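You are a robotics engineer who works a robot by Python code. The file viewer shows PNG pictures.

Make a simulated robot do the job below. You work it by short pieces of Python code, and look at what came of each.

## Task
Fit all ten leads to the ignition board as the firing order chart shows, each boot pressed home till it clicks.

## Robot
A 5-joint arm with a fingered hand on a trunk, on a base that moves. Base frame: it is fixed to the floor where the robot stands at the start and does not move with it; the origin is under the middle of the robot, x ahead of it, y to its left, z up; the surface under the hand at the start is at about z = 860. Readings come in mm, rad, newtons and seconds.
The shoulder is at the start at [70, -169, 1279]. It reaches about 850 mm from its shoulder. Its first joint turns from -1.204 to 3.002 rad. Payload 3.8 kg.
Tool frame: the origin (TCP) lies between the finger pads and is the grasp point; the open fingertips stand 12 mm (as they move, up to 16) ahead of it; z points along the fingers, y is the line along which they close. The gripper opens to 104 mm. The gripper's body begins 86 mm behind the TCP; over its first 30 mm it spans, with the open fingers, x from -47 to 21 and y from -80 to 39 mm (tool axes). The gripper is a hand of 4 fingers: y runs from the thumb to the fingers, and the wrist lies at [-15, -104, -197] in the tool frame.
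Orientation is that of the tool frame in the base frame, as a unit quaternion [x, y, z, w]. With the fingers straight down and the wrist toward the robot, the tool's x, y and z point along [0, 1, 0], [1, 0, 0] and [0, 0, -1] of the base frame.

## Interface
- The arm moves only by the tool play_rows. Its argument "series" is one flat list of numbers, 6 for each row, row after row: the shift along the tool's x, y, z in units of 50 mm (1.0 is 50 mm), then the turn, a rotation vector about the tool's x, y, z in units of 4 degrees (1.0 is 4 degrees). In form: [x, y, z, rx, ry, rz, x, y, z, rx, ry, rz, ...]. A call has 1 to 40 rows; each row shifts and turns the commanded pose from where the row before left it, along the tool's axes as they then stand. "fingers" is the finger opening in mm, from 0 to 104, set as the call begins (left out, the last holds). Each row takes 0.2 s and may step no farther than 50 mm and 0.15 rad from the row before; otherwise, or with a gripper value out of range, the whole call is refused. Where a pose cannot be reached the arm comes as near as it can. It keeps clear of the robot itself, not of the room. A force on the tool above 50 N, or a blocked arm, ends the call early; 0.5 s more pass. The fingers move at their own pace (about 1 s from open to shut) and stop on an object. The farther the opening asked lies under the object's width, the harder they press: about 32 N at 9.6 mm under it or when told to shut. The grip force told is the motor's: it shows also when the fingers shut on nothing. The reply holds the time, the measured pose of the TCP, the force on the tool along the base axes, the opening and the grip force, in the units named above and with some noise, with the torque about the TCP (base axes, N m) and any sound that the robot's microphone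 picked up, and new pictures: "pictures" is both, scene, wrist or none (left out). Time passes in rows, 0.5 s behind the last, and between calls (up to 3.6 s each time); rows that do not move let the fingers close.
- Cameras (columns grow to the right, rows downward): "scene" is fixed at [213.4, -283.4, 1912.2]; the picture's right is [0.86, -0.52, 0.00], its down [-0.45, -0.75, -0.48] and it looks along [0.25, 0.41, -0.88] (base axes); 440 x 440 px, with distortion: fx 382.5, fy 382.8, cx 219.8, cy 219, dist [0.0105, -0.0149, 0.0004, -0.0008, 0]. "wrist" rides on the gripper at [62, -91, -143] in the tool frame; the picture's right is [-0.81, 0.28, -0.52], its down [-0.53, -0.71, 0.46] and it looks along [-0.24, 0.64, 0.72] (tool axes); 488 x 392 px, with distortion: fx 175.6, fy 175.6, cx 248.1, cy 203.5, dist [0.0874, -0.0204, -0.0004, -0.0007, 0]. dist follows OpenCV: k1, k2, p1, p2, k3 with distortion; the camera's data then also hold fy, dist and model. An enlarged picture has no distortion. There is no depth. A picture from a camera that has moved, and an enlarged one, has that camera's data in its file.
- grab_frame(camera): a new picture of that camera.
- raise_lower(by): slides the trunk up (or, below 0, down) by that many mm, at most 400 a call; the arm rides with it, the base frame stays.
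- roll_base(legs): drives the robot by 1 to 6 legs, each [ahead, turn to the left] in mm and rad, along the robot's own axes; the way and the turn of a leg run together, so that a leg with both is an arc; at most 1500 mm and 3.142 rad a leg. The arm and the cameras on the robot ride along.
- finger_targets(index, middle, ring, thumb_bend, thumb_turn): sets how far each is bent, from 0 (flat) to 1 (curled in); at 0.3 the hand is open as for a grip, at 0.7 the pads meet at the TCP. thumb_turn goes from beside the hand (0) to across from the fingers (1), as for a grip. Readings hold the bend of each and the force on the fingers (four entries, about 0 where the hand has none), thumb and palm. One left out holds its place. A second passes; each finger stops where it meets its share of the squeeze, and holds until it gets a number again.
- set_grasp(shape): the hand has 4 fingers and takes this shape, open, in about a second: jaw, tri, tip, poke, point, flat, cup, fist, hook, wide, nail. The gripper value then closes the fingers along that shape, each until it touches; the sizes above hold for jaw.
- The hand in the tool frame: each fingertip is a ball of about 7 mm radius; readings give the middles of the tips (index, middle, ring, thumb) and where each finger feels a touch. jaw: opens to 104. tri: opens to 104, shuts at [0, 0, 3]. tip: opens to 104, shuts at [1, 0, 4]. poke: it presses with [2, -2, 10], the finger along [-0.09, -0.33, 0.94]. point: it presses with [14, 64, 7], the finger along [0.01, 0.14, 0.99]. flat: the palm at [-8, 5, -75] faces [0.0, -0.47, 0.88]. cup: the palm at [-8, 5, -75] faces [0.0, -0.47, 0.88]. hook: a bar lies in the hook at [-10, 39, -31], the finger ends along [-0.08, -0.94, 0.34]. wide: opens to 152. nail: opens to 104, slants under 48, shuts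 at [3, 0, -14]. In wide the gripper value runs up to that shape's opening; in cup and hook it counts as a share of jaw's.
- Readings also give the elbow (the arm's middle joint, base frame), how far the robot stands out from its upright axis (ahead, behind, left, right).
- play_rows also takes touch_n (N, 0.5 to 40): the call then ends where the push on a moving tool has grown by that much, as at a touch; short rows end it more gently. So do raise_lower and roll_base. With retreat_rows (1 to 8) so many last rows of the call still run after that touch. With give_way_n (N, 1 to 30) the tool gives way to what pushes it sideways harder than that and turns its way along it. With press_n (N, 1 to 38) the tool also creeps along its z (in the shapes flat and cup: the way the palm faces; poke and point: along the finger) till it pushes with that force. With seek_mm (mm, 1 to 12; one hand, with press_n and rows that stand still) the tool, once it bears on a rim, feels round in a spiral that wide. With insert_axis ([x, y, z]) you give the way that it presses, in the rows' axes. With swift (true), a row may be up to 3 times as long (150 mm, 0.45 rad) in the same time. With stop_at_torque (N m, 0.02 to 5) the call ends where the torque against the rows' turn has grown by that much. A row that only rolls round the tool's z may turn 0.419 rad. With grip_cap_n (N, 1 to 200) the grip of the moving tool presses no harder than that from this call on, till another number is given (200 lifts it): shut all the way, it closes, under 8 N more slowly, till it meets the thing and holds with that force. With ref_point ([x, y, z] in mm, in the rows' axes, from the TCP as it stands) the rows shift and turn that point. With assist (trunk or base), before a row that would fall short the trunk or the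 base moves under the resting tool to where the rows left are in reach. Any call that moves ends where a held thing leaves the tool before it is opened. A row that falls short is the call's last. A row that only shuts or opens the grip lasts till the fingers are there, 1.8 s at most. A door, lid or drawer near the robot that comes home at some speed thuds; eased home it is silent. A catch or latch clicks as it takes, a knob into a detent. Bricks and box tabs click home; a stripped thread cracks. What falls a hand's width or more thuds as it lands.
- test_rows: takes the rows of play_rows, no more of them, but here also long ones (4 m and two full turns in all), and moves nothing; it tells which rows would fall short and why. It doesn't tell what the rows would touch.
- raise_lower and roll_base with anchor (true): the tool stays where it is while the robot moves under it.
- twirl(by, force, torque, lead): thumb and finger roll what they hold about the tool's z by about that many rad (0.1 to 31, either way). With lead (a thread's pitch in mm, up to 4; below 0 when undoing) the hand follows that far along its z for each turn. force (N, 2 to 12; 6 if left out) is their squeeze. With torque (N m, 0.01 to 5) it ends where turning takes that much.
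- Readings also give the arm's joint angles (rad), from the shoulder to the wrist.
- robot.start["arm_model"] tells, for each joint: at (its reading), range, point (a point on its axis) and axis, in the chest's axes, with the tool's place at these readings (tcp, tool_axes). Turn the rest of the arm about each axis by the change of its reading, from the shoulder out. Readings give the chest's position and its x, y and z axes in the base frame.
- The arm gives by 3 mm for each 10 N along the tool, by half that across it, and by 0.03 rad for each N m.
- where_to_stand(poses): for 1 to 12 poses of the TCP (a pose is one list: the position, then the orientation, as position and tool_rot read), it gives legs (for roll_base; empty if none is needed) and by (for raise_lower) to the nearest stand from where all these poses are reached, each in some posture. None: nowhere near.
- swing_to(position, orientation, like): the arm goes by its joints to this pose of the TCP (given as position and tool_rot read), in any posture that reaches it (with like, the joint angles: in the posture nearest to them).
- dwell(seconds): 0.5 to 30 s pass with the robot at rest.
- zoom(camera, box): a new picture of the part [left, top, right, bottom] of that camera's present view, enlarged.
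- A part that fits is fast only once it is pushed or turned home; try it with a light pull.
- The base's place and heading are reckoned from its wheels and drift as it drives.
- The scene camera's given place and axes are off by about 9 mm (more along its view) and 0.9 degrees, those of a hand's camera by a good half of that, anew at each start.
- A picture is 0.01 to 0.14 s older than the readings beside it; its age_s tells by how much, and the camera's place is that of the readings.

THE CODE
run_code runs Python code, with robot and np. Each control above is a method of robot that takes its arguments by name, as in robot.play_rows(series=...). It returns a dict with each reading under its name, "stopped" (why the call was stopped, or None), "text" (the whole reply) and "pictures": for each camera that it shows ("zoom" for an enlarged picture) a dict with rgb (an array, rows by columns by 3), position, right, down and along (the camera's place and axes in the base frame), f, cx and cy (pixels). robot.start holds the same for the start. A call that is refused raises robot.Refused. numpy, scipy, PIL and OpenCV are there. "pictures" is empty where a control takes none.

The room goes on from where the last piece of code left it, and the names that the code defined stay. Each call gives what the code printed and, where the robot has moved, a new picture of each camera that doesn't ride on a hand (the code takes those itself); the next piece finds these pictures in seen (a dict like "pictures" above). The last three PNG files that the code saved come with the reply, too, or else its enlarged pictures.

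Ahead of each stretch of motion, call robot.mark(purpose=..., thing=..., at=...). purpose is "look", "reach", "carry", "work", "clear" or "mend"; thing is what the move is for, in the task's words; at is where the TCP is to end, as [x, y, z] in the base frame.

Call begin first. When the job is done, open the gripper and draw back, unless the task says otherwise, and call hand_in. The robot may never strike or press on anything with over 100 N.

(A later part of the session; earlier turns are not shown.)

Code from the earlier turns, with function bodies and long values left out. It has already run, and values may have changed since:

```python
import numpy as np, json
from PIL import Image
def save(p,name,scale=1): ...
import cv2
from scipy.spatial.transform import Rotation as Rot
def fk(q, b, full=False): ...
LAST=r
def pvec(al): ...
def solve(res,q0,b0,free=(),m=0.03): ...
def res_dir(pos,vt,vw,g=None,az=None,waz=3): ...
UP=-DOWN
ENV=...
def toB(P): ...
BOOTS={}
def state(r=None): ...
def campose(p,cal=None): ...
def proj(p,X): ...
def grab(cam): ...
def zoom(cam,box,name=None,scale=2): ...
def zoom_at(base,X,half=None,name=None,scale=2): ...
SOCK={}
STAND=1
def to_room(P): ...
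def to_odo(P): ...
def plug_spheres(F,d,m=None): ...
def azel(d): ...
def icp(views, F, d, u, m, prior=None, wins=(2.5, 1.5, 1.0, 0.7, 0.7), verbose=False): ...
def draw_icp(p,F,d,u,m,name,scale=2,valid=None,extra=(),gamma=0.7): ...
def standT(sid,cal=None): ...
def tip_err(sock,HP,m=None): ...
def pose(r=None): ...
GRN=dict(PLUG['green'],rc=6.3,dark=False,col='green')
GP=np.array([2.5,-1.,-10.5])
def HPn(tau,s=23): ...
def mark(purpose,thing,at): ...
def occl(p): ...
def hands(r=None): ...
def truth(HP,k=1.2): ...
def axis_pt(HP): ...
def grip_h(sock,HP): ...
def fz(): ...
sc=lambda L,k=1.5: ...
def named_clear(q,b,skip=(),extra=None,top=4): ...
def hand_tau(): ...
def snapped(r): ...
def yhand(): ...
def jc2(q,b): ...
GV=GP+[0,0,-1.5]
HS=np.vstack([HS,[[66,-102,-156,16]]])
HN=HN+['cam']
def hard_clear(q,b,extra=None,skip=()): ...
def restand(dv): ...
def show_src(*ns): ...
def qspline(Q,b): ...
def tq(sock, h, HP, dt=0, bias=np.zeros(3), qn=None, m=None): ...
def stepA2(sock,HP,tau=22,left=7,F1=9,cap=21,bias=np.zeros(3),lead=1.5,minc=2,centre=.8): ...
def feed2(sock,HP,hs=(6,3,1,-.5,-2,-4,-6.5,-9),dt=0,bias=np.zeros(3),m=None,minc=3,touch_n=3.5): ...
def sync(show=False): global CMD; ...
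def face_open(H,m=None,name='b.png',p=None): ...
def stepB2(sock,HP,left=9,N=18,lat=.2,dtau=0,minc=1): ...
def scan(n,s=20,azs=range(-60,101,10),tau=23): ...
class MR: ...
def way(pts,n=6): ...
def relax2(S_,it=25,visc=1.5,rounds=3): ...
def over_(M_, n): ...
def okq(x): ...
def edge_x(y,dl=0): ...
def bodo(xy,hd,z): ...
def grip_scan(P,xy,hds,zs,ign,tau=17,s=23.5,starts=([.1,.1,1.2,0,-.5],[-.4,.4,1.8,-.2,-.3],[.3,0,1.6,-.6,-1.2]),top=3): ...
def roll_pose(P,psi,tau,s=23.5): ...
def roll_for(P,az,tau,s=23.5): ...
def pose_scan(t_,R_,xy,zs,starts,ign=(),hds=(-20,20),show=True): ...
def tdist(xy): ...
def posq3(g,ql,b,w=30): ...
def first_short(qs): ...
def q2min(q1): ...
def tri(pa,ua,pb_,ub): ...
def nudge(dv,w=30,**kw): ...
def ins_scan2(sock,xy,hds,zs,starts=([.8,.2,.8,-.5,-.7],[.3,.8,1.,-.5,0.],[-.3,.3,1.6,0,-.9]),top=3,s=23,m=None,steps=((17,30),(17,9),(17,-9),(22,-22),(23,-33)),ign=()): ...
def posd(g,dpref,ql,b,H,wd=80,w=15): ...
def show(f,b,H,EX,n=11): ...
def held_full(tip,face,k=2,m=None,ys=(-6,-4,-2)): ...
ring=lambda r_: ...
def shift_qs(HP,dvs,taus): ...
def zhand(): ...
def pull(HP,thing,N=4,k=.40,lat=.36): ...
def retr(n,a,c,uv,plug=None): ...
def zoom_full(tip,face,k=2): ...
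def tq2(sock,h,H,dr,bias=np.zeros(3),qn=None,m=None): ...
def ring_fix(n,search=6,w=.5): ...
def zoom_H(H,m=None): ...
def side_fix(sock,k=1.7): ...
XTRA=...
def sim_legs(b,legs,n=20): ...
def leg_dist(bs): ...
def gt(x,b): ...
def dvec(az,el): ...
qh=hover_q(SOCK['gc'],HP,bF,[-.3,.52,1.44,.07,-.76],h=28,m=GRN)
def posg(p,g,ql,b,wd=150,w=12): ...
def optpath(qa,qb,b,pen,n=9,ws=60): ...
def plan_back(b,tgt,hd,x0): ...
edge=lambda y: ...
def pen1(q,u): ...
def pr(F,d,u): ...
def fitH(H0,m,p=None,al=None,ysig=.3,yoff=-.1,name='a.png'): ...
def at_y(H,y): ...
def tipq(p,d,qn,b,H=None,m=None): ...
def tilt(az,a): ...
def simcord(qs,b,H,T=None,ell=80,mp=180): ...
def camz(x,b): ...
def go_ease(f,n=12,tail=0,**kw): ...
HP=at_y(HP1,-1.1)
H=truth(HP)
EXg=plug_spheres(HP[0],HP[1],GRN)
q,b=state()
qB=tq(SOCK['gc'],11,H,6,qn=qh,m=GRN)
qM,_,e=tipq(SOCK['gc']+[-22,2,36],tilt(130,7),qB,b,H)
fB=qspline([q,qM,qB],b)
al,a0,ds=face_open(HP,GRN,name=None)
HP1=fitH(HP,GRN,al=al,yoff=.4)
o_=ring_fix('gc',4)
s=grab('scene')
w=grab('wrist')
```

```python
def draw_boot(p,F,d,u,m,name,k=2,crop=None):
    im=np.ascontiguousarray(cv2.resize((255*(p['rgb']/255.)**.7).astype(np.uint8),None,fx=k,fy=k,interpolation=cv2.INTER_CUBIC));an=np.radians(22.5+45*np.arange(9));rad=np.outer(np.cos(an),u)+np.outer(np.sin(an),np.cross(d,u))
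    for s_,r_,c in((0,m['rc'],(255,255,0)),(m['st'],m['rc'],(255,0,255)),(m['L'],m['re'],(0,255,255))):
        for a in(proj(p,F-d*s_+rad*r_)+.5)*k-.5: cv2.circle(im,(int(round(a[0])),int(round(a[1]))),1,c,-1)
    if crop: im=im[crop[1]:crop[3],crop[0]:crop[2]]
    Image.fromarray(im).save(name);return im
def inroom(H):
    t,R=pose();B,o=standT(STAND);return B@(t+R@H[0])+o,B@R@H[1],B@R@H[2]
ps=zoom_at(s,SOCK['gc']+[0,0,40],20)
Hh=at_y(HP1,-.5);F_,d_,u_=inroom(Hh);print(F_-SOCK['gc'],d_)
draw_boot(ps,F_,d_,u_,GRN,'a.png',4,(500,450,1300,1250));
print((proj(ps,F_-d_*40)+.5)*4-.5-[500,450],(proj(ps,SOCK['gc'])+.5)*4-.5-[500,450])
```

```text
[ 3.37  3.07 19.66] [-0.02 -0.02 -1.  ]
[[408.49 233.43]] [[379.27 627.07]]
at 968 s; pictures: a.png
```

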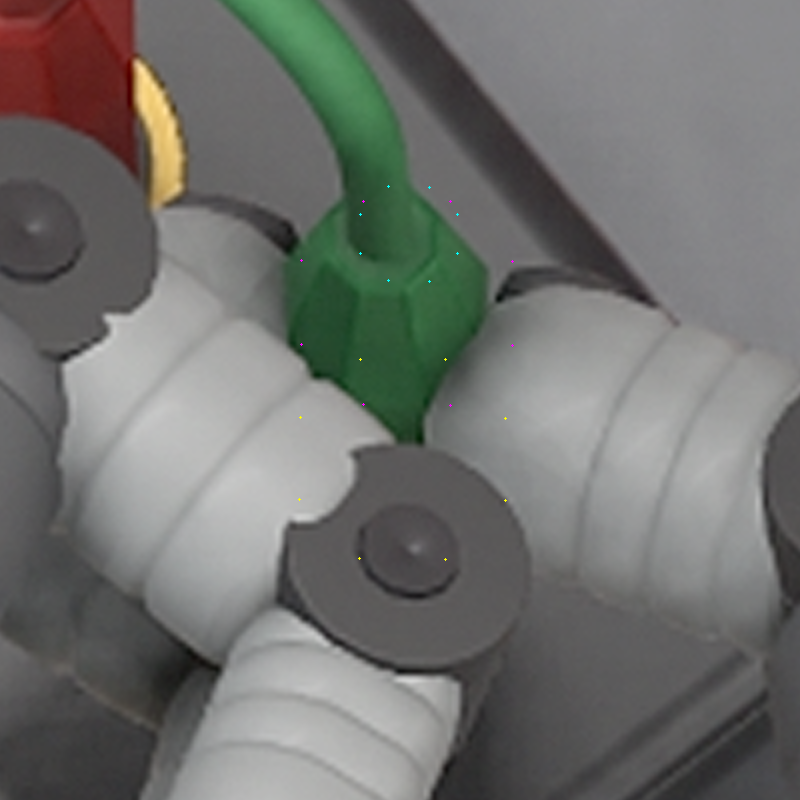

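```python
restand(np.array([-1.1,.4]));HP=at_y(HP1,-1.1);sync()
print(tip_err(SOCK['gc'],truth(HP),GRN))
mark('work','green lead into small coil port',pose()[0]+[-2,-3,-15])
r=feed2(SOCK['gc'],HP,hs=(7,4.5,2.5,1,-.5,-2,-3.5,-5),dt=1.5,m=GRN,touch_n=3)
print(r['stopped'],fz())
```

```text
[2.12 3.37 9.7 ]
clear (7, 'thenar', 'mod')
t970 pos[373.4 -36.5 953.3] q[-0.38  0.58  1.38  0.36 -0.83] b(-119.1 -370.4 77.96 z1467.9) F[-1.5, 0.3, 2.0] gap5.7 ff10.4 | STOP: stopped in row 8: the force on the tool changed by as much as was aske 
   rows 8 err [-0.8  2.2  2.4] [-0.1  0.   0.2]
  tips [4.2, 9.7, -13.0] [3.3, -12.7, -15.2] ff [9.9, 0.0, 0.0, 0.1, 8.5, 0.1] touch [[5.7, 4.2, -10.0], [4.3, -7.9, -12.0]] M [0.03, 0.02, 0.0]
tip-socket [-1.16  0.64 -2.14]
stopped in row 8: the force on the tool changed by as much as was asked; the commanded pose now lies on the row's line, as far along as the tool got [-1.5  0.3  2. ]
at 970 s; pictures: scene, a.png
```

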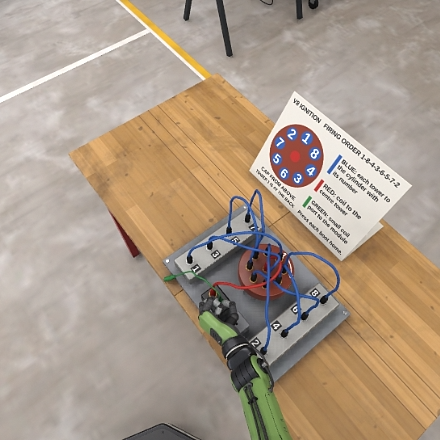

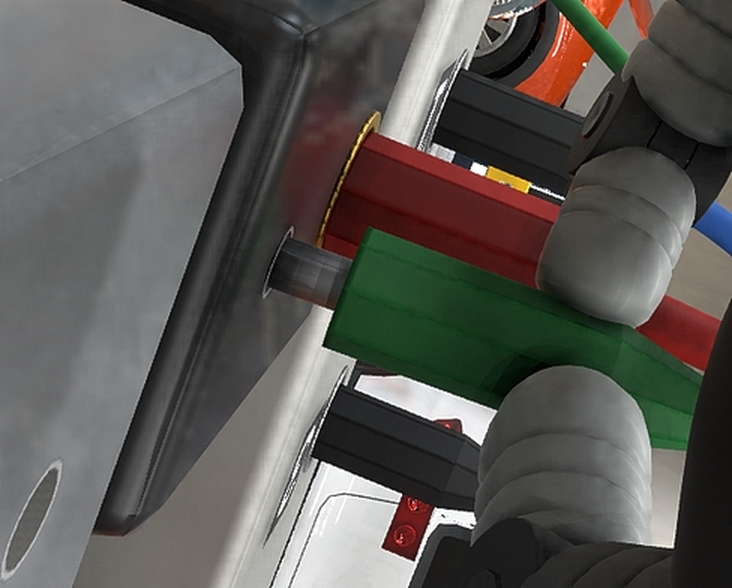

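```python
show_src('_sf','axis_pt','grip_h','hand_tau','shift_qs','yhand','zhand','fz')
print(XTRA,hand_tau(),grip_h(SOCK['gc'],HP),axis_pt(HP),yhand())
HP1=fitH(HP,GRN,yoff=.4);print(tip_err(SOCK['gc'],truth(at_y(HP1,-1.1)),GRN),inroom(HP1)[1])
print(side_fix(SOCK['gc']))
```

```text
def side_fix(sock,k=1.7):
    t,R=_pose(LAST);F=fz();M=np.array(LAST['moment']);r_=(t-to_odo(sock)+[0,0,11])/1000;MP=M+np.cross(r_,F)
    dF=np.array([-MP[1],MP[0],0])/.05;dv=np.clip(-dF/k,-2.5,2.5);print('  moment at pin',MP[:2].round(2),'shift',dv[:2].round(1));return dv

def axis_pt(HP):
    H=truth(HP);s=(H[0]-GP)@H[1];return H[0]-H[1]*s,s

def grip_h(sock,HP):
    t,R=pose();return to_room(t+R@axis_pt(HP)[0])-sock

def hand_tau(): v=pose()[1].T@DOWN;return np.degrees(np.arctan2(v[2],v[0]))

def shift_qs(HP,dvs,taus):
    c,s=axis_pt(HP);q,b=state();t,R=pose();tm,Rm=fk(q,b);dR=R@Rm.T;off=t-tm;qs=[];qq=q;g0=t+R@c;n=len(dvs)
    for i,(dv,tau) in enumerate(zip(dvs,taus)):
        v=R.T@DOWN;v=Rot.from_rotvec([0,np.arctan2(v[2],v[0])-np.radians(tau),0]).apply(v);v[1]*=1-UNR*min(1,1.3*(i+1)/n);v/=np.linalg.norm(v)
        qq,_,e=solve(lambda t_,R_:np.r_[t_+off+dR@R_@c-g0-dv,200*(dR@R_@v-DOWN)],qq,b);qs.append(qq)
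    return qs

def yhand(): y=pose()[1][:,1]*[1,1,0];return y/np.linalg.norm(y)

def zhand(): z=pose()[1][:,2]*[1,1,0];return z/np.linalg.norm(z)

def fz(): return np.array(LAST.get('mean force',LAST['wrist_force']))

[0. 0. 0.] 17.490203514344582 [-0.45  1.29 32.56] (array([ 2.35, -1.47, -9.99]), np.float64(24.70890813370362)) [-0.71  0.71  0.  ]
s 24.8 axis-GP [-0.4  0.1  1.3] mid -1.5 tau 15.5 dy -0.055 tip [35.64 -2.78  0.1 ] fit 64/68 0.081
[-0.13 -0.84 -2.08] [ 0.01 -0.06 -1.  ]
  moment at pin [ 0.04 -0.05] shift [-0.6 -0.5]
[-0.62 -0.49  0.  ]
at 970 s; pictures: a.png
```

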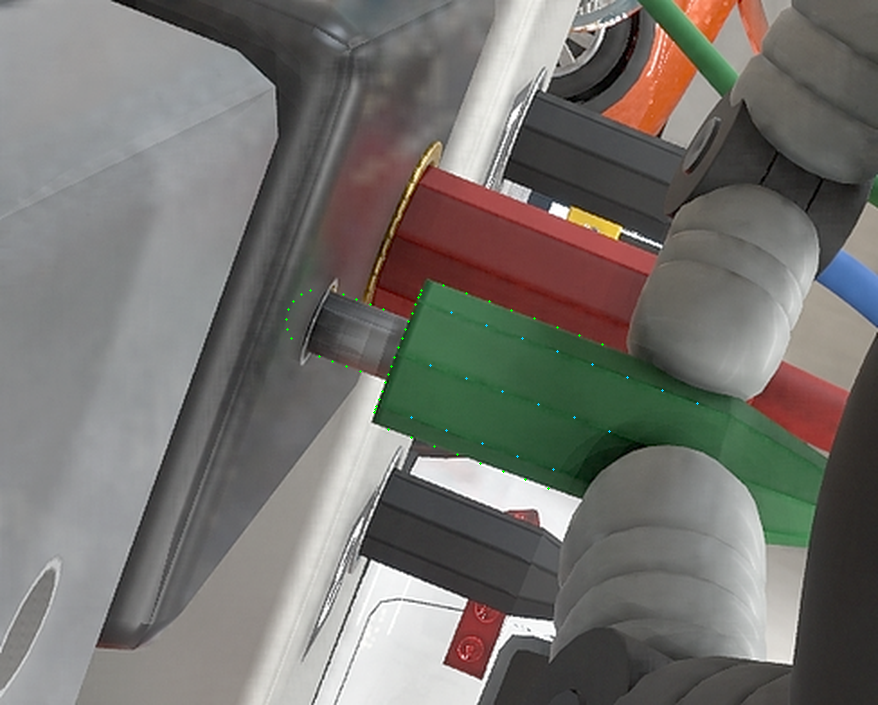

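```python
HP=at_y(HP1,-1.1)
r=stepA2(SOCK['gc'],HP,tau=21.5,left=5,F1=6,cap=21,bias=np.array([-.1,-.5,0]),centre=1.)
print('snap',snapped(r),fz(),hand_tau())
HP1=fitH(HP,GRN,yoff=.4);print(tip_err(SOCK['gc'],truth(at_y(HP1,-1.1)),GRN),inroom(HP1)[1])
```

```text
gh [-0.55  1.17 32.59] clear [(11, 'thenar', 'mod'), (11, 'thenar', 'mod'), (11, 'thenar', 'mod'), (11, 'thenar', 'mod'), (11, 'thenar', 'mod'), (10, 'thenar', 'mod')]
t972 pos[374.7 -39.3 949.6] q[-0.39  0.59  1.42  0.27 -0.78] b(-119.6 -370.5 77.96 z1468.0) F[-0.6, 2.6, 6.6] gap4.4 ff21.2  ['mean force: [-0.44, 2.5, 6.38]']
   rows 8 err [-0.3  0.   1.7] [-0.1 -0.3 -0.2]
  tips [2.8, 8.8, -13.0] [3.0, -12.0, -15.1] ff [20.6, 0.1, 0.0, 0.0, 18.6, 0.1] touch [[3.7, 4.3, -8.5], [2.2, -8.2, -11.1]] M [0.03, 0.09, -0.04]
  grip pt [-0.23  0.21 29.69] s 24.7
  moment at pin [-0.01  0.03] shift [0.4 0.1]
snap False [-0.44  2.5   6.38] 21.296254987604826
s 24.5 axis-GP [-0.1 -0.3  0.6] mid -1.6 tau 8.5 dy -0.120 tip [36.29 -5.4  -4.85] fit 53/60 0.088
[-2.87 -8.02 -3.75] [-0.08 -0.24 -0.97]
at 972 s; pictures: scene, a.png
```

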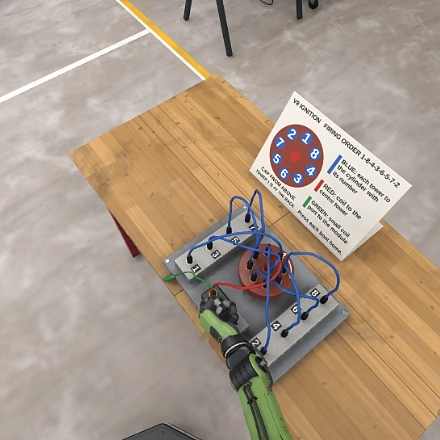

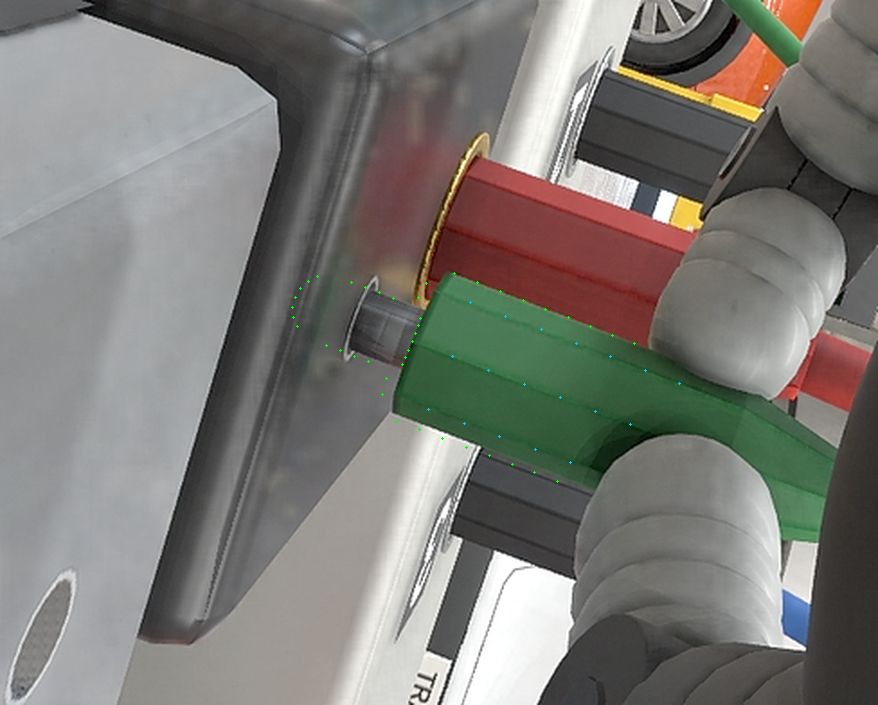

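```python
XTRA=np.array([0,.4,0.])
r=stepB2(SOCK['gc'],HP,left=5.3,N=15,dtau=2)
XTRA=np.zeros(3)
print('snap',snapped(r),fz(),[l for l in r['text'].split('\n') if 'heard' in l])
pw=zoom_at(grab('wrist'),SOCK['gc']+[0,0,12],41,'a.png',1.8)
```

```text
moment at pin [-0.01  0.03] shift [0.4 0.1]
clear (7, 'thenar', 'mod') tau 21.296254987604826
t974 pos[374.4 -39.8 942.4] q[-0.38  0.57  1.42  0.23 -0.75] b(-119.2 -370.6 77.96 z1468.4) F[-0.8, 2.2, 10.0] gap4.4 ff21.4  ['mean force: [-1.92, 1.72, 10.45]', 'heard: snap']
   rows 7 err [-2.4  0.6  4.3] [-0.4 -0.3 -0.1]
  tips [2.8, 8.8, -13.0] [0.6, -12.5, -15.1] ff [21.3, 0.1, 0.0, 0.1, 19.5, 0.1] touch [[3.0, 5.0, -11.5], [2.7, -6.7, -11.2]] M [-0.03, 0.1, -0.04]
  grip pt [ 1.25 -0.22 22.26] s 24.7
  moment at pin [ 0.01 -0.02] shift [-0.2 -0.1]
snap True [-1.92  1.72 10.45] ['heard: snap']
at 974 s; pictures: scene, a.png
```

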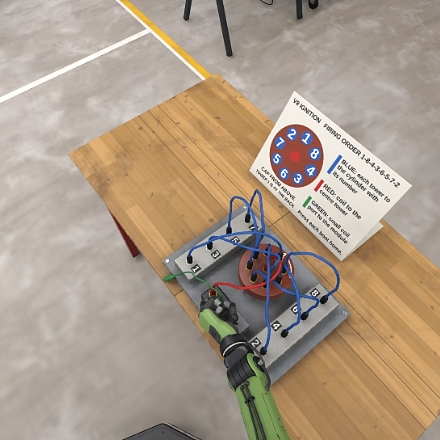

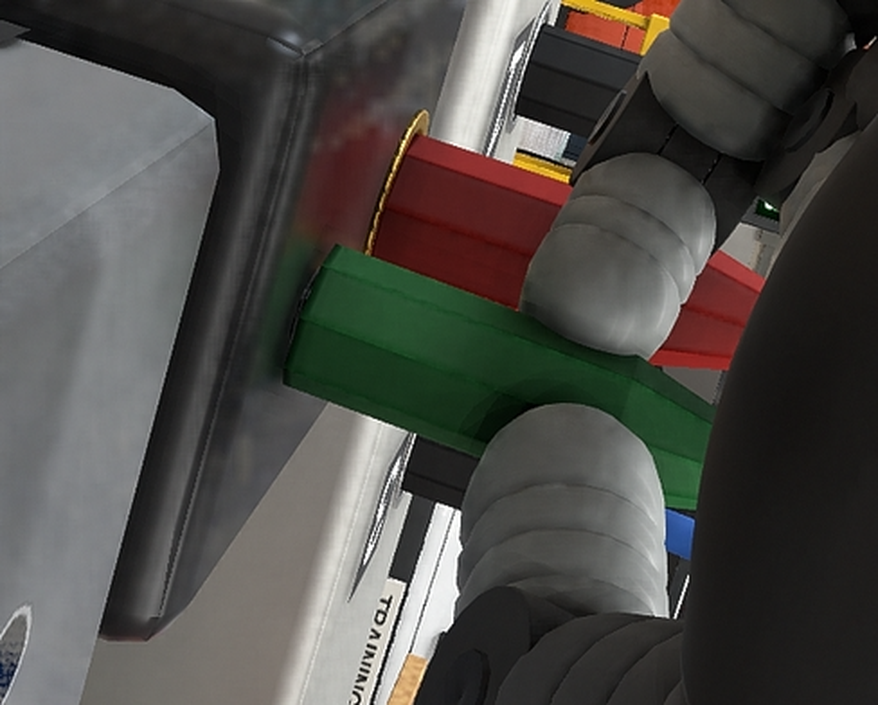

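```python
r=pull(HP,'green boot in small coil port',N=3,k=.38,lat=.3)
print(fz(),[l for l in r['text'].split('\n') if 'heard' in l]);hands()
pw=zoom_at(grab('wrist'),SOCK['gc']+[0,0,12],41,'a.png',1.8)
s=grab('scene');ps=zoom('scene',[150,250,230,330],'b.png',2)
```

```text
t975 pos[375.1 -40.6 943.5] q[-0.39  0.58  1.43  0.22 -0.75] b(-117.9 -370.2 77.95 z1468.9) F[0.2, 0.8, 1.3] gap4.4 ff21.1  ['mean force: [-0.17, 0.29, 2.04]']
   rows 6 err [ 0.1 -2.1  0.3] [ 0.1 -0.1 -0.1]
t976 pos[375.7 -38.  944.6] q[-0.39  0.58  1.44  0.21 -0.74] b(-117.5 -370.2 77.95 z1468.9) F[0.8, -1.4, -2.1] gap4.8 ff9.9  ['mean force: [-0.26, -0.58, -1.16]']
   rows 4 err [ 1.4 -0.3 -1.7] [ 0.1  0.1 -0.1]
t977 pos[375.8 -37.7 944.9] q[-0.39  0.58  1.45  0.21 -0.74] b(-117.4 -369.4 77.95 z1468.1) F[0.0, -1.0, -8.4] gap4.4 ff21.1  ['mean force: [-0.32, -0.91, -6.97]']
   rows 4 err [ 2.  -0.2 -3.1] [ 0.3  0.1 -0.1]
moved [0.12 0.   1.72]
[-0.32 -0.91 -6.97] []
  tips [4.0, 7.8, -12.5] [4.2, -13.3, -13.7] ff [18.4, 0.0, 0.0, 0.0, 19.6, 0.0] touch [[4.5, 3.6, -9.3], [4.0, -8.1, -9.8]] M [0.06, -0.06, -0.02]
at 977 s; pictures: scene, a.png, b.png
```

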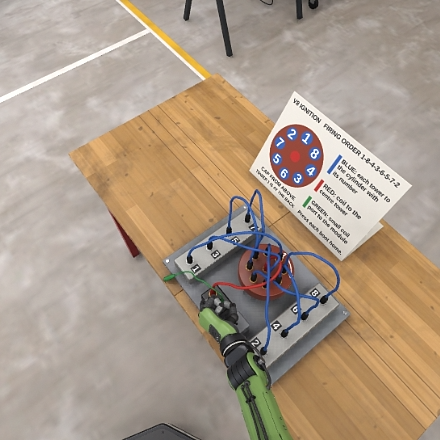

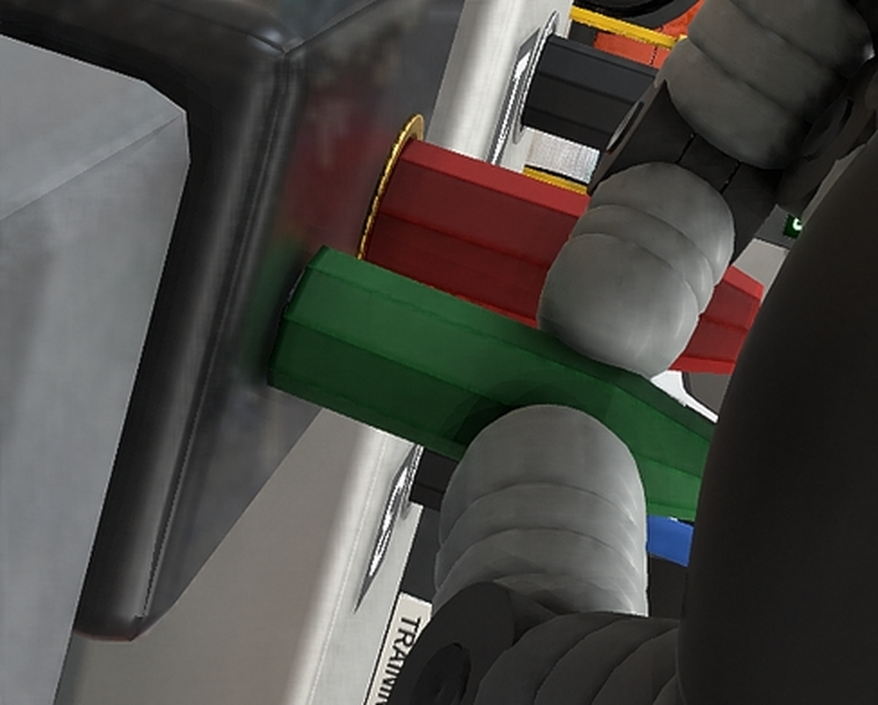

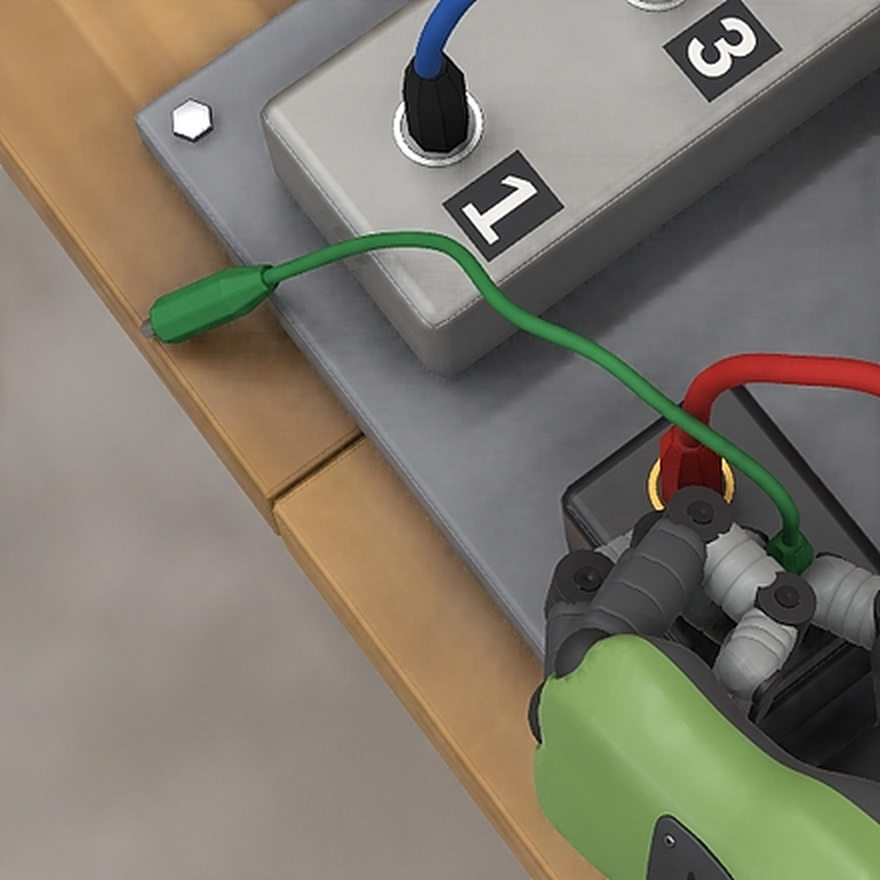

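```python
BOOTS['gc']=SOCK['gc'].copy()
w=grab('wrist');save(w,'w.png',1.6)
Xf=np.array([275,118,880.]);pw=zoom_at(w,Xf,41,'a.png',1.6);ps=zoom_at(s,Xf,20,'b.png',1.6)
show_src('stand_plug','refit_stand','tail_path','pre_tail','pre_soft','px_plug','grasp_q','trace','setcord')
```

```text
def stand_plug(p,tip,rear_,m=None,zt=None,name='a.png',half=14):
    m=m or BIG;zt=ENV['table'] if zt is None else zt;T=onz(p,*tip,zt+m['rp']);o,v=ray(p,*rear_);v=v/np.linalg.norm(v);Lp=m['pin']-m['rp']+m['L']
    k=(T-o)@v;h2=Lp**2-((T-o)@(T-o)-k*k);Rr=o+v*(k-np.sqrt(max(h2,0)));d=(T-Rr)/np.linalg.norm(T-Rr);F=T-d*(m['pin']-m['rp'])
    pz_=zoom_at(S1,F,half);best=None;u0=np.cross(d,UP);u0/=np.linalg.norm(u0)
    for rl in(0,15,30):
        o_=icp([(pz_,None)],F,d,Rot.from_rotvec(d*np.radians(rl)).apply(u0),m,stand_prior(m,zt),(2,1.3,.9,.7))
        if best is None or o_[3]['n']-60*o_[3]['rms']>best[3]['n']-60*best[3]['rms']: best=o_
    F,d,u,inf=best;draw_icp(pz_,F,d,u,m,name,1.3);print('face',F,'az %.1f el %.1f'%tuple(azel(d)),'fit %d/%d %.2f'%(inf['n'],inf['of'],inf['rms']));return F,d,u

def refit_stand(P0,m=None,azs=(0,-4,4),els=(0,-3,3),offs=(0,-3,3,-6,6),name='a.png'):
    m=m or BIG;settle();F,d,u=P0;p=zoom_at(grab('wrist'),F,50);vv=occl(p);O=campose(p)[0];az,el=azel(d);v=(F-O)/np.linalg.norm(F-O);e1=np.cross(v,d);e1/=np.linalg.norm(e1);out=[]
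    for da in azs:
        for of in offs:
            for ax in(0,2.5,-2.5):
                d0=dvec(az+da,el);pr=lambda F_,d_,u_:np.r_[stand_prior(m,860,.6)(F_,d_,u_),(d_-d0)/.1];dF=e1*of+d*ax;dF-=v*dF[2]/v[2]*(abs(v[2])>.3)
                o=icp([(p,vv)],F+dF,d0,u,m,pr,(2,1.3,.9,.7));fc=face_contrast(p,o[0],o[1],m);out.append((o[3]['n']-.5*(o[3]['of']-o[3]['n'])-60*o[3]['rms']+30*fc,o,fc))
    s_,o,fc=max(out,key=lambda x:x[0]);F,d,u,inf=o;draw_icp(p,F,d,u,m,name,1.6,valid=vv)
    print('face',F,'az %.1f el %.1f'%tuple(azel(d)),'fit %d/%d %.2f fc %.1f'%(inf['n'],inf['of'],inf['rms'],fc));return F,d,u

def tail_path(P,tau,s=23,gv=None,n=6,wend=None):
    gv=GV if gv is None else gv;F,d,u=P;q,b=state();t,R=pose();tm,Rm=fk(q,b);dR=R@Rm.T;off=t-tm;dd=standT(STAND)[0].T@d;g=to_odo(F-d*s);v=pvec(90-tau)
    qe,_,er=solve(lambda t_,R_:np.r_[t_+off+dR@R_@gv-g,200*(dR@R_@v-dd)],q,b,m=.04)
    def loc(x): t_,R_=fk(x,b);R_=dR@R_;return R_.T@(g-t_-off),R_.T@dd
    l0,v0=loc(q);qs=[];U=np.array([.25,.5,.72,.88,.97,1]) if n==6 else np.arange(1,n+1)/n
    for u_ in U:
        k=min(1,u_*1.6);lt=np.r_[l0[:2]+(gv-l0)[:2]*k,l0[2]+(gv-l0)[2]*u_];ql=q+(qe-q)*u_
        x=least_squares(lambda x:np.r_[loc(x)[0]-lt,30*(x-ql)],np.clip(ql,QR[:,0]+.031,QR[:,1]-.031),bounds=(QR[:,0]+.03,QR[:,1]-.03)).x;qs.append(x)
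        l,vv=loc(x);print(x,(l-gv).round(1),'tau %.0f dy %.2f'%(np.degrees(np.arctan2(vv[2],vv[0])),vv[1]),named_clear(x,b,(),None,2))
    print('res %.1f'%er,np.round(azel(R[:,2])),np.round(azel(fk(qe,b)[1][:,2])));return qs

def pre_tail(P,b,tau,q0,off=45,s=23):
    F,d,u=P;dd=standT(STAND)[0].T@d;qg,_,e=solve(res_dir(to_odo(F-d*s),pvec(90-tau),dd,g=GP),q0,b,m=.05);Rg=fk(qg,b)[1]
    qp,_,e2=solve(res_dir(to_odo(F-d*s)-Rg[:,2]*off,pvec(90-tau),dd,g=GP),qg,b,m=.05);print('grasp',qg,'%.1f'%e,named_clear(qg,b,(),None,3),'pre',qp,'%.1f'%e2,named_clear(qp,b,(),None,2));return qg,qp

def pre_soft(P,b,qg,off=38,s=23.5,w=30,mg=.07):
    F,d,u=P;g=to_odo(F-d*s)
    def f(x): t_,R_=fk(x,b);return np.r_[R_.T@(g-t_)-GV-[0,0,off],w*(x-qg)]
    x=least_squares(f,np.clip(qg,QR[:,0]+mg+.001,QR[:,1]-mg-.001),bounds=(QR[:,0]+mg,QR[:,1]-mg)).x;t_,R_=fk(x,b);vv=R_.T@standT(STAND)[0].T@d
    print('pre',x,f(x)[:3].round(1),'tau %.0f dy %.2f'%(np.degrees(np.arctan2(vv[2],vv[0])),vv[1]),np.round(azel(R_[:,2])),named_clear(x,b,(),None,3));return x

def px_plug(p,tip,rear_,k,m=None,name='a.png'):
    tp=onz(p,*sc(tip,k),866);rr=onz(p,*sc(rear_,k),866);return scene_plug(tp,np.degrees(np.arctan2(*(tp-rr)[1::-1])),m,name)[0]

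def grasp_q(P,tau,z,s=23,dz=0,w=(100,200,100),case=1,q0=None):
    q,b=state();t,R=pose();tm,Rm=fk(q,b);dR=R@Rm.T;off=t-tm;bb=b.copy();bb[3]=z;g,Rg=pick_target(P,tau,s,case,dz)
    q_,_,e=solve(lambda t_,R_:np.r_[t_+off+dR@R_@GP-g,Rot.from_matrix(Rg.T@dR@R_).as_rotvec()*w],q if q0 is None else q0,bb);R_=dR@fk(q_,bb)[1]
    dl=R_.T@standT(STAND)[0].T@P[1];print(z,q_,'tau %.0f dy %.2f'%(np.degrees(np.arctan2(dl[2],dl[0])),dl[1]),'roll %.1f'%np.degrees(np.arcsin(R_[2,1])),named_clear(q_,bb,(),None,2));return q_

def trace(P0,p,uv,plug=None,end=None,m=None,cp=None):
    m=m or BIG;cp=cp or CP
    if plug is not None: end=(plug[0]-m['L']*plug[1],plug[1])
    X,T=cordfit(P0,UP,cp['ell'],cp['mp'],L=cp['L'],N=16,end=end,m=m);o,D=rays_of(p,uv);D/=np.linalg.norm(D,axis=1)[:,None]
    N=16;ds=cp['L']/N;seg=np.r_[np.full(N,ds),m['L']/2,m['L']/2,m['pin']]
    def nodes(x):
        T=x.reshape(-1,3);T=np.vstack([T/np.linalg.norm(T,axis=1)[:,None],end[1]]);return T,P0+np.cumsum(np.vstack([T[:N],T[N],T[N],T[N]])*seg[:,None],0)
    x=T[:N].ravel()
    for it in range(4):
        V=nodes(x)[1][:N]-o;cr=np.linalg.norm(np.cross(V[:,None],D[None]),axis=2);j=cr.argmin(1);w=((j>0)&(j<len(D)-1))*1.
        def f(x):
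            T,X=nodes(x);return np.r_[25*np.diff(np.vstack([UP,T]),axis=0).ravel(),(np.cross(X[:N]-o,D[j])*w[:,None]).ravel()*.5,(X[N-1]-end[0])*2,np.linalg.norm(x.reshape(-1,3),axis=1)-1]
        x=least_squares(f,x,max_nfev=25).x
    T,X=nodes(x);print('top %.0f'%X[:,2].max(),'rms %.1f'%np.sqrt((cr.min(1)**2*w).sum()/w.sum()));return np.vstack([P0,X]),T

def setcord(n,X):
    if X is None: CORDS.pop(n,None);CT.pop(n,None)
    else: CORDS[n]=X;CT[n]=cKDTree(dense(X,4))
at 977 s; pictures: w.png, a.png, b.png
```

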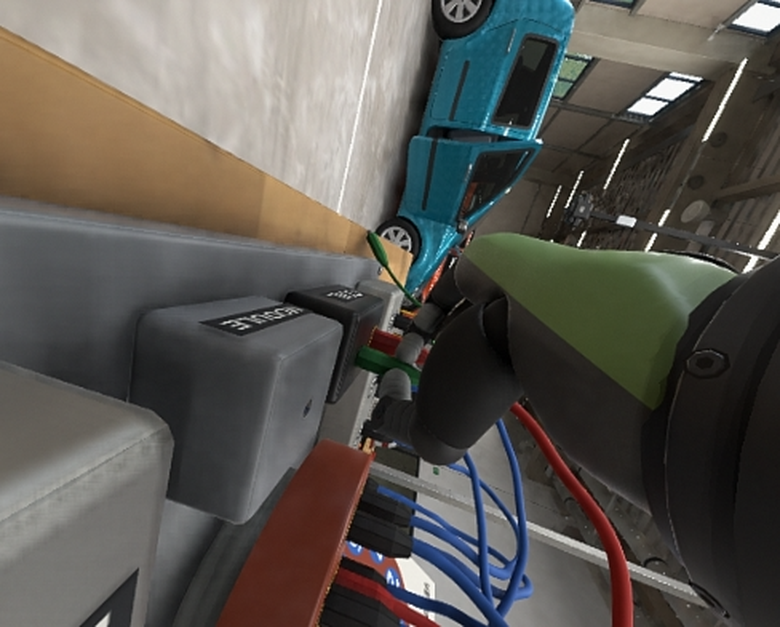

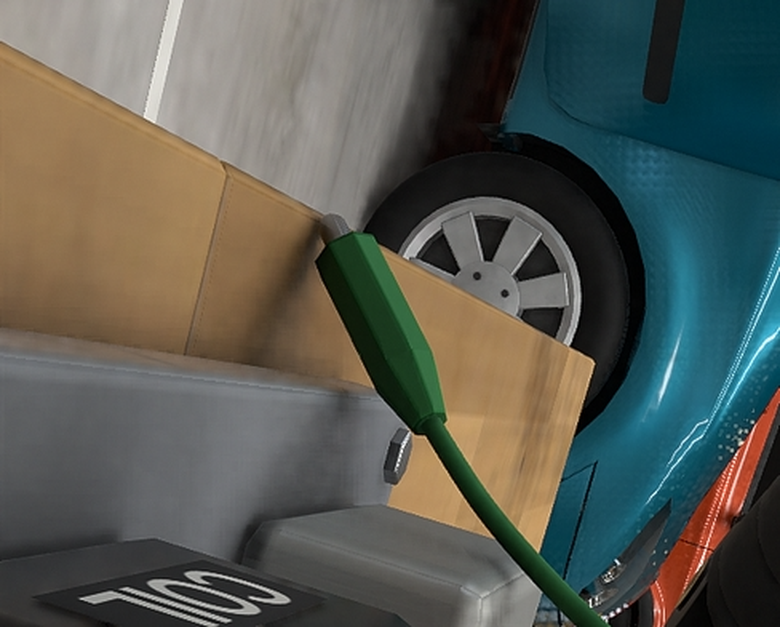

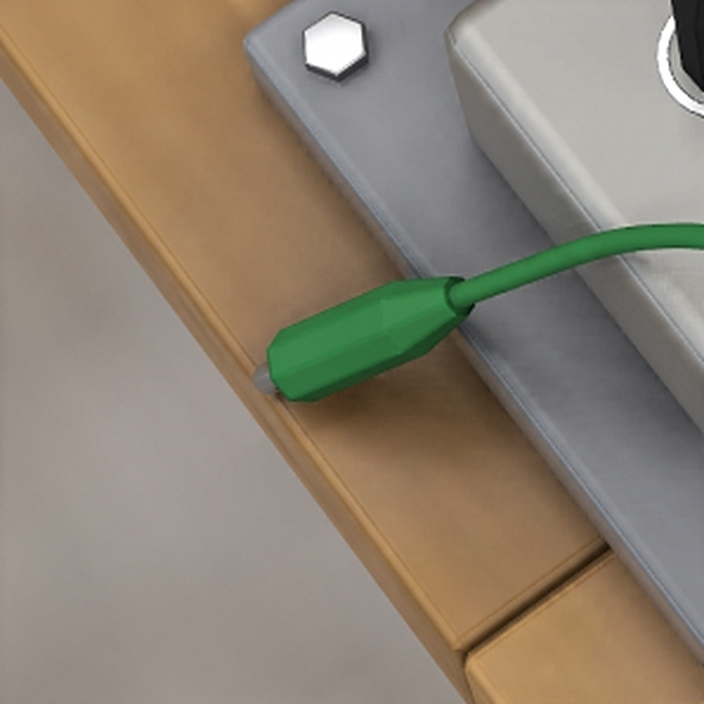

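```python
Tp=tri(ps,sc((256,380),1.6),pw,sc((328,216),1.6));Rr=tri(ps,sc((460,296),1.6),pw,sc((431,424),1.6));d=(Tp-Rr)/np.linalg.norm(Tp-Rr);print(Tp,Rr,np.linalg.norm(Tp-Rr),azel(d))
def fit2(views,F,d,m,u=None,name='a.png'):
    best=None;u0=np.cross(d,UP);u0/=np.linalg.norm(u0)
    for rl in(0,15,30):
        o=icp(views,F,d,Rot.from_rotvec(d*np.radians(rl)).apply(u0),m,None,(2,1.3,.9,.7));s_=o[3]['n']-.5*(o[3]['of']-o[3]['n'])-60*o[3]['rms']
        if best is None or s_>best[0]: best=(s_,o)
    F,d,u,inf=best[1];print('face',F,'az %.1f el %.1f'%tuple(azel(d)),'fit %d/%d %.2f'%(inf['n'],inf['of'],inf['rms']))
    ims=[draw_icp(p,F,d,u,m,None,600/p['rgb'].shape[0],valid=v) for p,v in views];h=min(i.shape[0] for i in ims);Image.fromarray(np.hstack([i[:h] for i in ims])).save(name);return F,d,u
P=fit2([(ps,None),(pw,occl(pw))],Tp-d*10,d,GRN)
q,b=state();B_=standT(STAND)[0]
for z in(1468,1410,1350):
    bb=b.copy();bb[3]=z
    for ta in(15,22,28):
        seen_=[]
        for q0 in([-.3,.5,1.4,.2,-.75],[0,.3,1.4,-.8,0.],[0,.2,1.2,-1.,.5],[0,1.,1.4,-.5,.5]):
            x,_,e=solve(res_dir(to_odo(P[0]-P[1]*21.5),pvec(90-ta),B_.T@P[1],g=GP),q0,bb,m=.05)
            if e<1 and not any(np.abs(x-y).max()<.05 for y in seen_):
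                seen_.append(x);R_=B_@fk(x,bb)[1];print(z,ta,x,okq(x),'z',np.round(azel(R_[:,2])),'y',np.round(azel(R_[:,1])),'sv%.0f'%jc2(x,bb),named_clear(x,bb,(),None,3))
```

```text
miss 0.1
  miss 0.2
[260.15 129.07 861.05] [293.12 111.94 894.68] 50.10894791812267 (np.float64(152.54267866202716), np.float64(-42.151352124241306))
face [266.77 125.39 867.63] az 153.4 el -42.2 fit 159/184 0.11
1468 15 [ 0.23  0.2   0.52  0.77 -0.38] True z [ 53. -33.] y [111.  39.] sv26 [(-7, 'tip', 'table'), (-2, 'tip', 'plate'), (17, 'curl', 'bankL')]
1468 22 [ 0.12  0.22  0.84  0.38 -0.24] True z [ 53. -44.] y [102.  34.] sv50 [(-3, 'tip', 'table'), (1, 'tip', 'plate'), (11, 'curl', 'bankL')]
1468 28 [ 0.09  0.24  1.02  0.04 -0.1 ] True z [ 51. -56.] y [91. 27.] sv65 [(2, 'curl', 'bankL'), (3, 'tip', 'plate'), (3, 'tip', 'table')]
1410 15 [ 0.04  0.25  0.99  0.54 -0.34] True z [ 56. -30.] y [116.  41.] sv53 [(-8, 'tip', 'table'), (-4, 'tip', 'plate'), (18, 'curl', 'bankL')]
1410 22 [-0.    0.27  1.2   0.18 -0.2 ] True z [ 55. -43.] y [104.  36.] sv65 [(-4, 'tip', 'table'), (0, 'tip', 'plate'), (11, 'curl', 'bankL')]
1410 28 [ 0.01  0.28  1.34 -0.19 -0.05] True z [ 51. -56.] y [91. 27.] sv75 [(2, 'curl', 'bankL'), (3, 'tip', 'plate'), (3, 'tip', 'table')]
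1350 15 [-0.05  0.32  1.28  0.39 -0.29] True z [ 59. -27.] y [120.  43.] sv63 [(-9, 'tip', 'table'), (-6, 'tip', 'plate'), (17, 'tip', 'bankL')]
1350 22 [-0.07  0.33  1.47  0.   -0.14] True z [ 56. -41.] y [106.  37.] sv70 [(-4, 'tip', 'table'), (0, 'tip', 'plate'), (12, 'curl', 'bankL')]
1350 28 [-0.03  0.33  1.6  -0.45  0.01] True z [ 49. -58.] y [89. 26.] sv78 [(1, 'curl', 'bankL'), (4, 'tip', 'plate'), (4, 'tip', 'table')]
at 977 s; pictures: a.png
```

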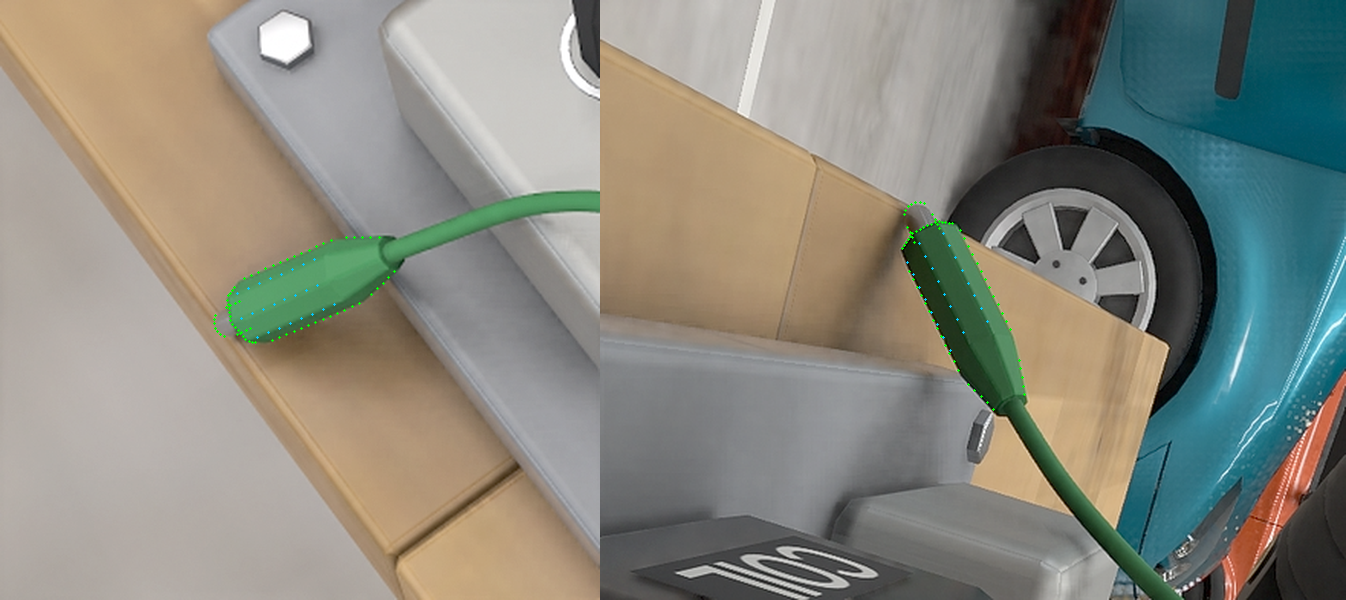

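```python
print([(n,np.round(s_,0).tolist()) for n,s_ in zip(HN,HS) if n in('tip','curl','finger','thumb')])
print(GV)
def vdir(ta,dy): v=pvec(90-ta)*np.sqrt(1-dy*dy);v[1]=dy;return v
for z in(1468,1400):
  bb=b.copy();bb[3]=z
  for ta in(15,20,24,28):
    for dy in(-.1,0,.1,.2,.3):
        x,_,e=solve(res_dir(to_odo(P[0]-P[1]*22.5),vdir(ta,dy),B_.T@P[1],g=GV),[.1,.24,1.,.1,-.1],bb,m=.05)
        if e<1:
            R_=B_@fk(x,bb)[1];c=named_clear(x,bb,(),None,3)
            if c[0][0]>0: print(z,ta,dy,x,okq(x),'z',np.round(azel(R_[:,2])),'y',np.round(azel(R_[:,1])),c)
```

```text
[('tip', [2.0, 21.0, -14.0, 8.0]), ('tip', [5.0, 36.0, -14.0, 8.0]), ('tip', [2.0, -21.0, -15.0, 8.0]), ('tip', [3.0, -41.0, -19.0, 8.0]), ('finger', [7.0, 42.0, -24.0, 8.0]), ('finger', [9.0, 45.0, -36.0, 8.0]), ('finger', [10.0, 38.0, -48.0, 10.0]), ('finger', [12.0, 27.0, -63.0, 10.0]), ('thumb', [3.0, -42.0, -30.0, 10.0]), ('thumb', [4.0, -42.0, -40.0, 10.0]), ('thumb', [4.0, -43.0, -50.0, 10.0]), ('thumb', [4.0, -40.0, -62.0, 15.0]), ('thumb', [5.0, -35.0, -85.0, 15.0]), ('curl', [-11.0, 23.0, -31.0, 8.0]), ('curl', [-10.0, 10.0, -33.0, 8.0]), ('curl', [-10.0, -3.0, -35.0, 8.0]), ('curl', [-31.0, 23.0, -38.0, 8.0]), ('curl', [-28.0, 10.0, -40.0, 8.0]), ('curl', [-26.0, -3.0, -42.0, 8.0]), ('curl', [-11.0, 23.0, -40.0, 9.0]), ('curl', [-12.0, 27.0, -61.0, 9.0]), ('curl', [-32.0, 23.0, -46.0, 9.0]), ('curl', [-35.0, 25.0, -63.0, 9.0]), ('curl', [-25.0, -7.0, -55.0, 7.0])]
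[  2.5  -1.  -12. ]
1468 20 0.3 [ 0.12  0.22  1.12 -0.26 -0.4 ] True z [ 28. -57.] y [100.  12.] [(1, 'tip', 'plate'), (9, 'curl', 'bankL'), (12, 'tip', 'table')]
1468 24 0.1 [ 0.1   0.23  1.04  0.01 -0.23] True z [ 44. -54.] y [97. 24.] [(1, 'tip', 'plate'), (4, 'tip', 'table'), (5, 'curl', 'bankL')]
1468 24 0.2 [ 0.12  0.23  1.12 -0.27 -0.25] True z [ 32. -61.] y [94. 14.] [(2, 'tip', 'plate'), (3, 'curl', 'bankL'), (11, 'tip', 'table')]
1468 28 0 [ 0.1   0.24  1.02  0.04 -0.1 ] True z [ 51. -56.] y [91. 27.] [(1, 'curl', 'bankL'), (2, 'tip', 'plate'), (2, 'tip', 'table')]
1400 20 0.3 [ 0.07  0.26  1.45 -0.59 -0.34] True z [ 24. -58.] y [98. 10.] [(2, 'tip', 'plate'), (7, 'curl', 'bankL'), (14, 'tip', 'table')]
1400 24 0.1 [ 0.    0.28  1.4  -0.27 -0.17] True z [ 44. -55.] y [96. 24.] [(1, 'tip', 'plate'), (4, 'tip', 'table'), (5, 'curl', 'bankL')]
1400 24 0.2 [ 0.07  0.26  1.45 -0.6  -0.19] True z [ 27. -63.] y [92. 12.] [(1, 'curl', 'bankL'), (3, 'tip', 'plate'), (12, 'tip', 'table')]
1400 28 0 [-0.    0.29  1.38 -0.23 -0.04] True z [ 51. -56.] y [91. 27.] [(1, 'curl', 'bankL'), (2, 'tip', 'plate'), (2, 'tip', 'table')]
at 977 s; pictures: none, as the robot has not moved
```

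```python
ps2=zoom('scene',[188,282,248,342]);t,R=pose();k=2
im=np.ascontiguousarray(cv2.resize((255*(ps2['rgb']/255.)**.8).astype(np.uint8),None,fx=k,fy=k,interpolation=cv2.INTER_CUBIC));O=campose(ps2)[0]
for n,s_ in zip(HN,HS):
    if n in('tip','curl','finger','thumb'):
        X=to_room(t+R@s_[:3]);u,v=(proj(ps2,X)[0]+.5)*k-.5;cv2.circle(im,(int(u),int(v)),int(s_[3]*ps2['f']*k/np.linalg.norm(X-O)),(255,0,255) if n=='curl' else(0,255,255),1)
for f_ in LAST['fingertips']:
    u,v=(proj(ps2,to_room(t+R@np.array(f_)))[0]+.5)*k-.5;cv2.drawMarker(im,(int(u),int(v)),(255,255,0),cv2.MARKER_CROSS,14,1)
Image.fromarray(im).save('a.png');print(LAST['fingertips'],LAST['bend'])
show_src('toB')
ps3=zoom('scene',[155,250,205,300]);im=np.ascontiguousarray(cv2.resize(ps3['rgb'].astype(np.uint8),None,fx=k,fy=k,interpolation=cv2.INTER_CUBIC))
o0=toB(np.array([[0,0,0.]]))[0];M_=np.c_[[toB(np.array([e]))[0]-o0 for e in np.eye(3)]].T;fromB=lambda Pb:(np.array(Pb,float)-o0)@np.linalg.inv(M_).T
for pts in([(-161,0,877),(-161,223,877),(0,223,877)],[(0,112,ENV['bank']),(-138,112,ENV['bank']),(-138,187,ENV['bank']),(0,187,ENV['bank'])],[(-185,0,860),(-185,300,860)]):
    cv2.polylines(im,[np.int32((proj(ps3,fromB(pts))+.5)*k-.5)],False,(255,0,255),1)
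Image.fromarray(im).save('b.png');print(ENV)
```

```text
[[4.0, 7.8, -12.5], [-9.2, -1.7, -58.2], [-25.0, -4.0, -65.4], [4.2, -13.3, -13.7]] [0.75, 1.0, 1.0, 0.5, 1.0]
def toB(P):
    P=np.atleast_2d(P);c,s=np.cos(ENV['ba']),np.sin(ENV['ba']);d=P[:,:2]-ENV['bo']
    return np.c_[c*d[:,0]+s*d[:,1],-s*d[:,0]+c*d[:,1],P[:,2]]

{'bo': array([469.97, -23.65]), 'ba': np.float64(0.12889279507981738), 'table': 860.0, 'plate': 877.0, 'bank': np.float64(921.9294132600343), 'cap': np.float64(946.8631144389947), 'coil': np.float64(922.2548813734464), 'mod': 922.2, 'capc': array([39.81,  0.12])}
at 977 s; pictures: a.png, b.png
```

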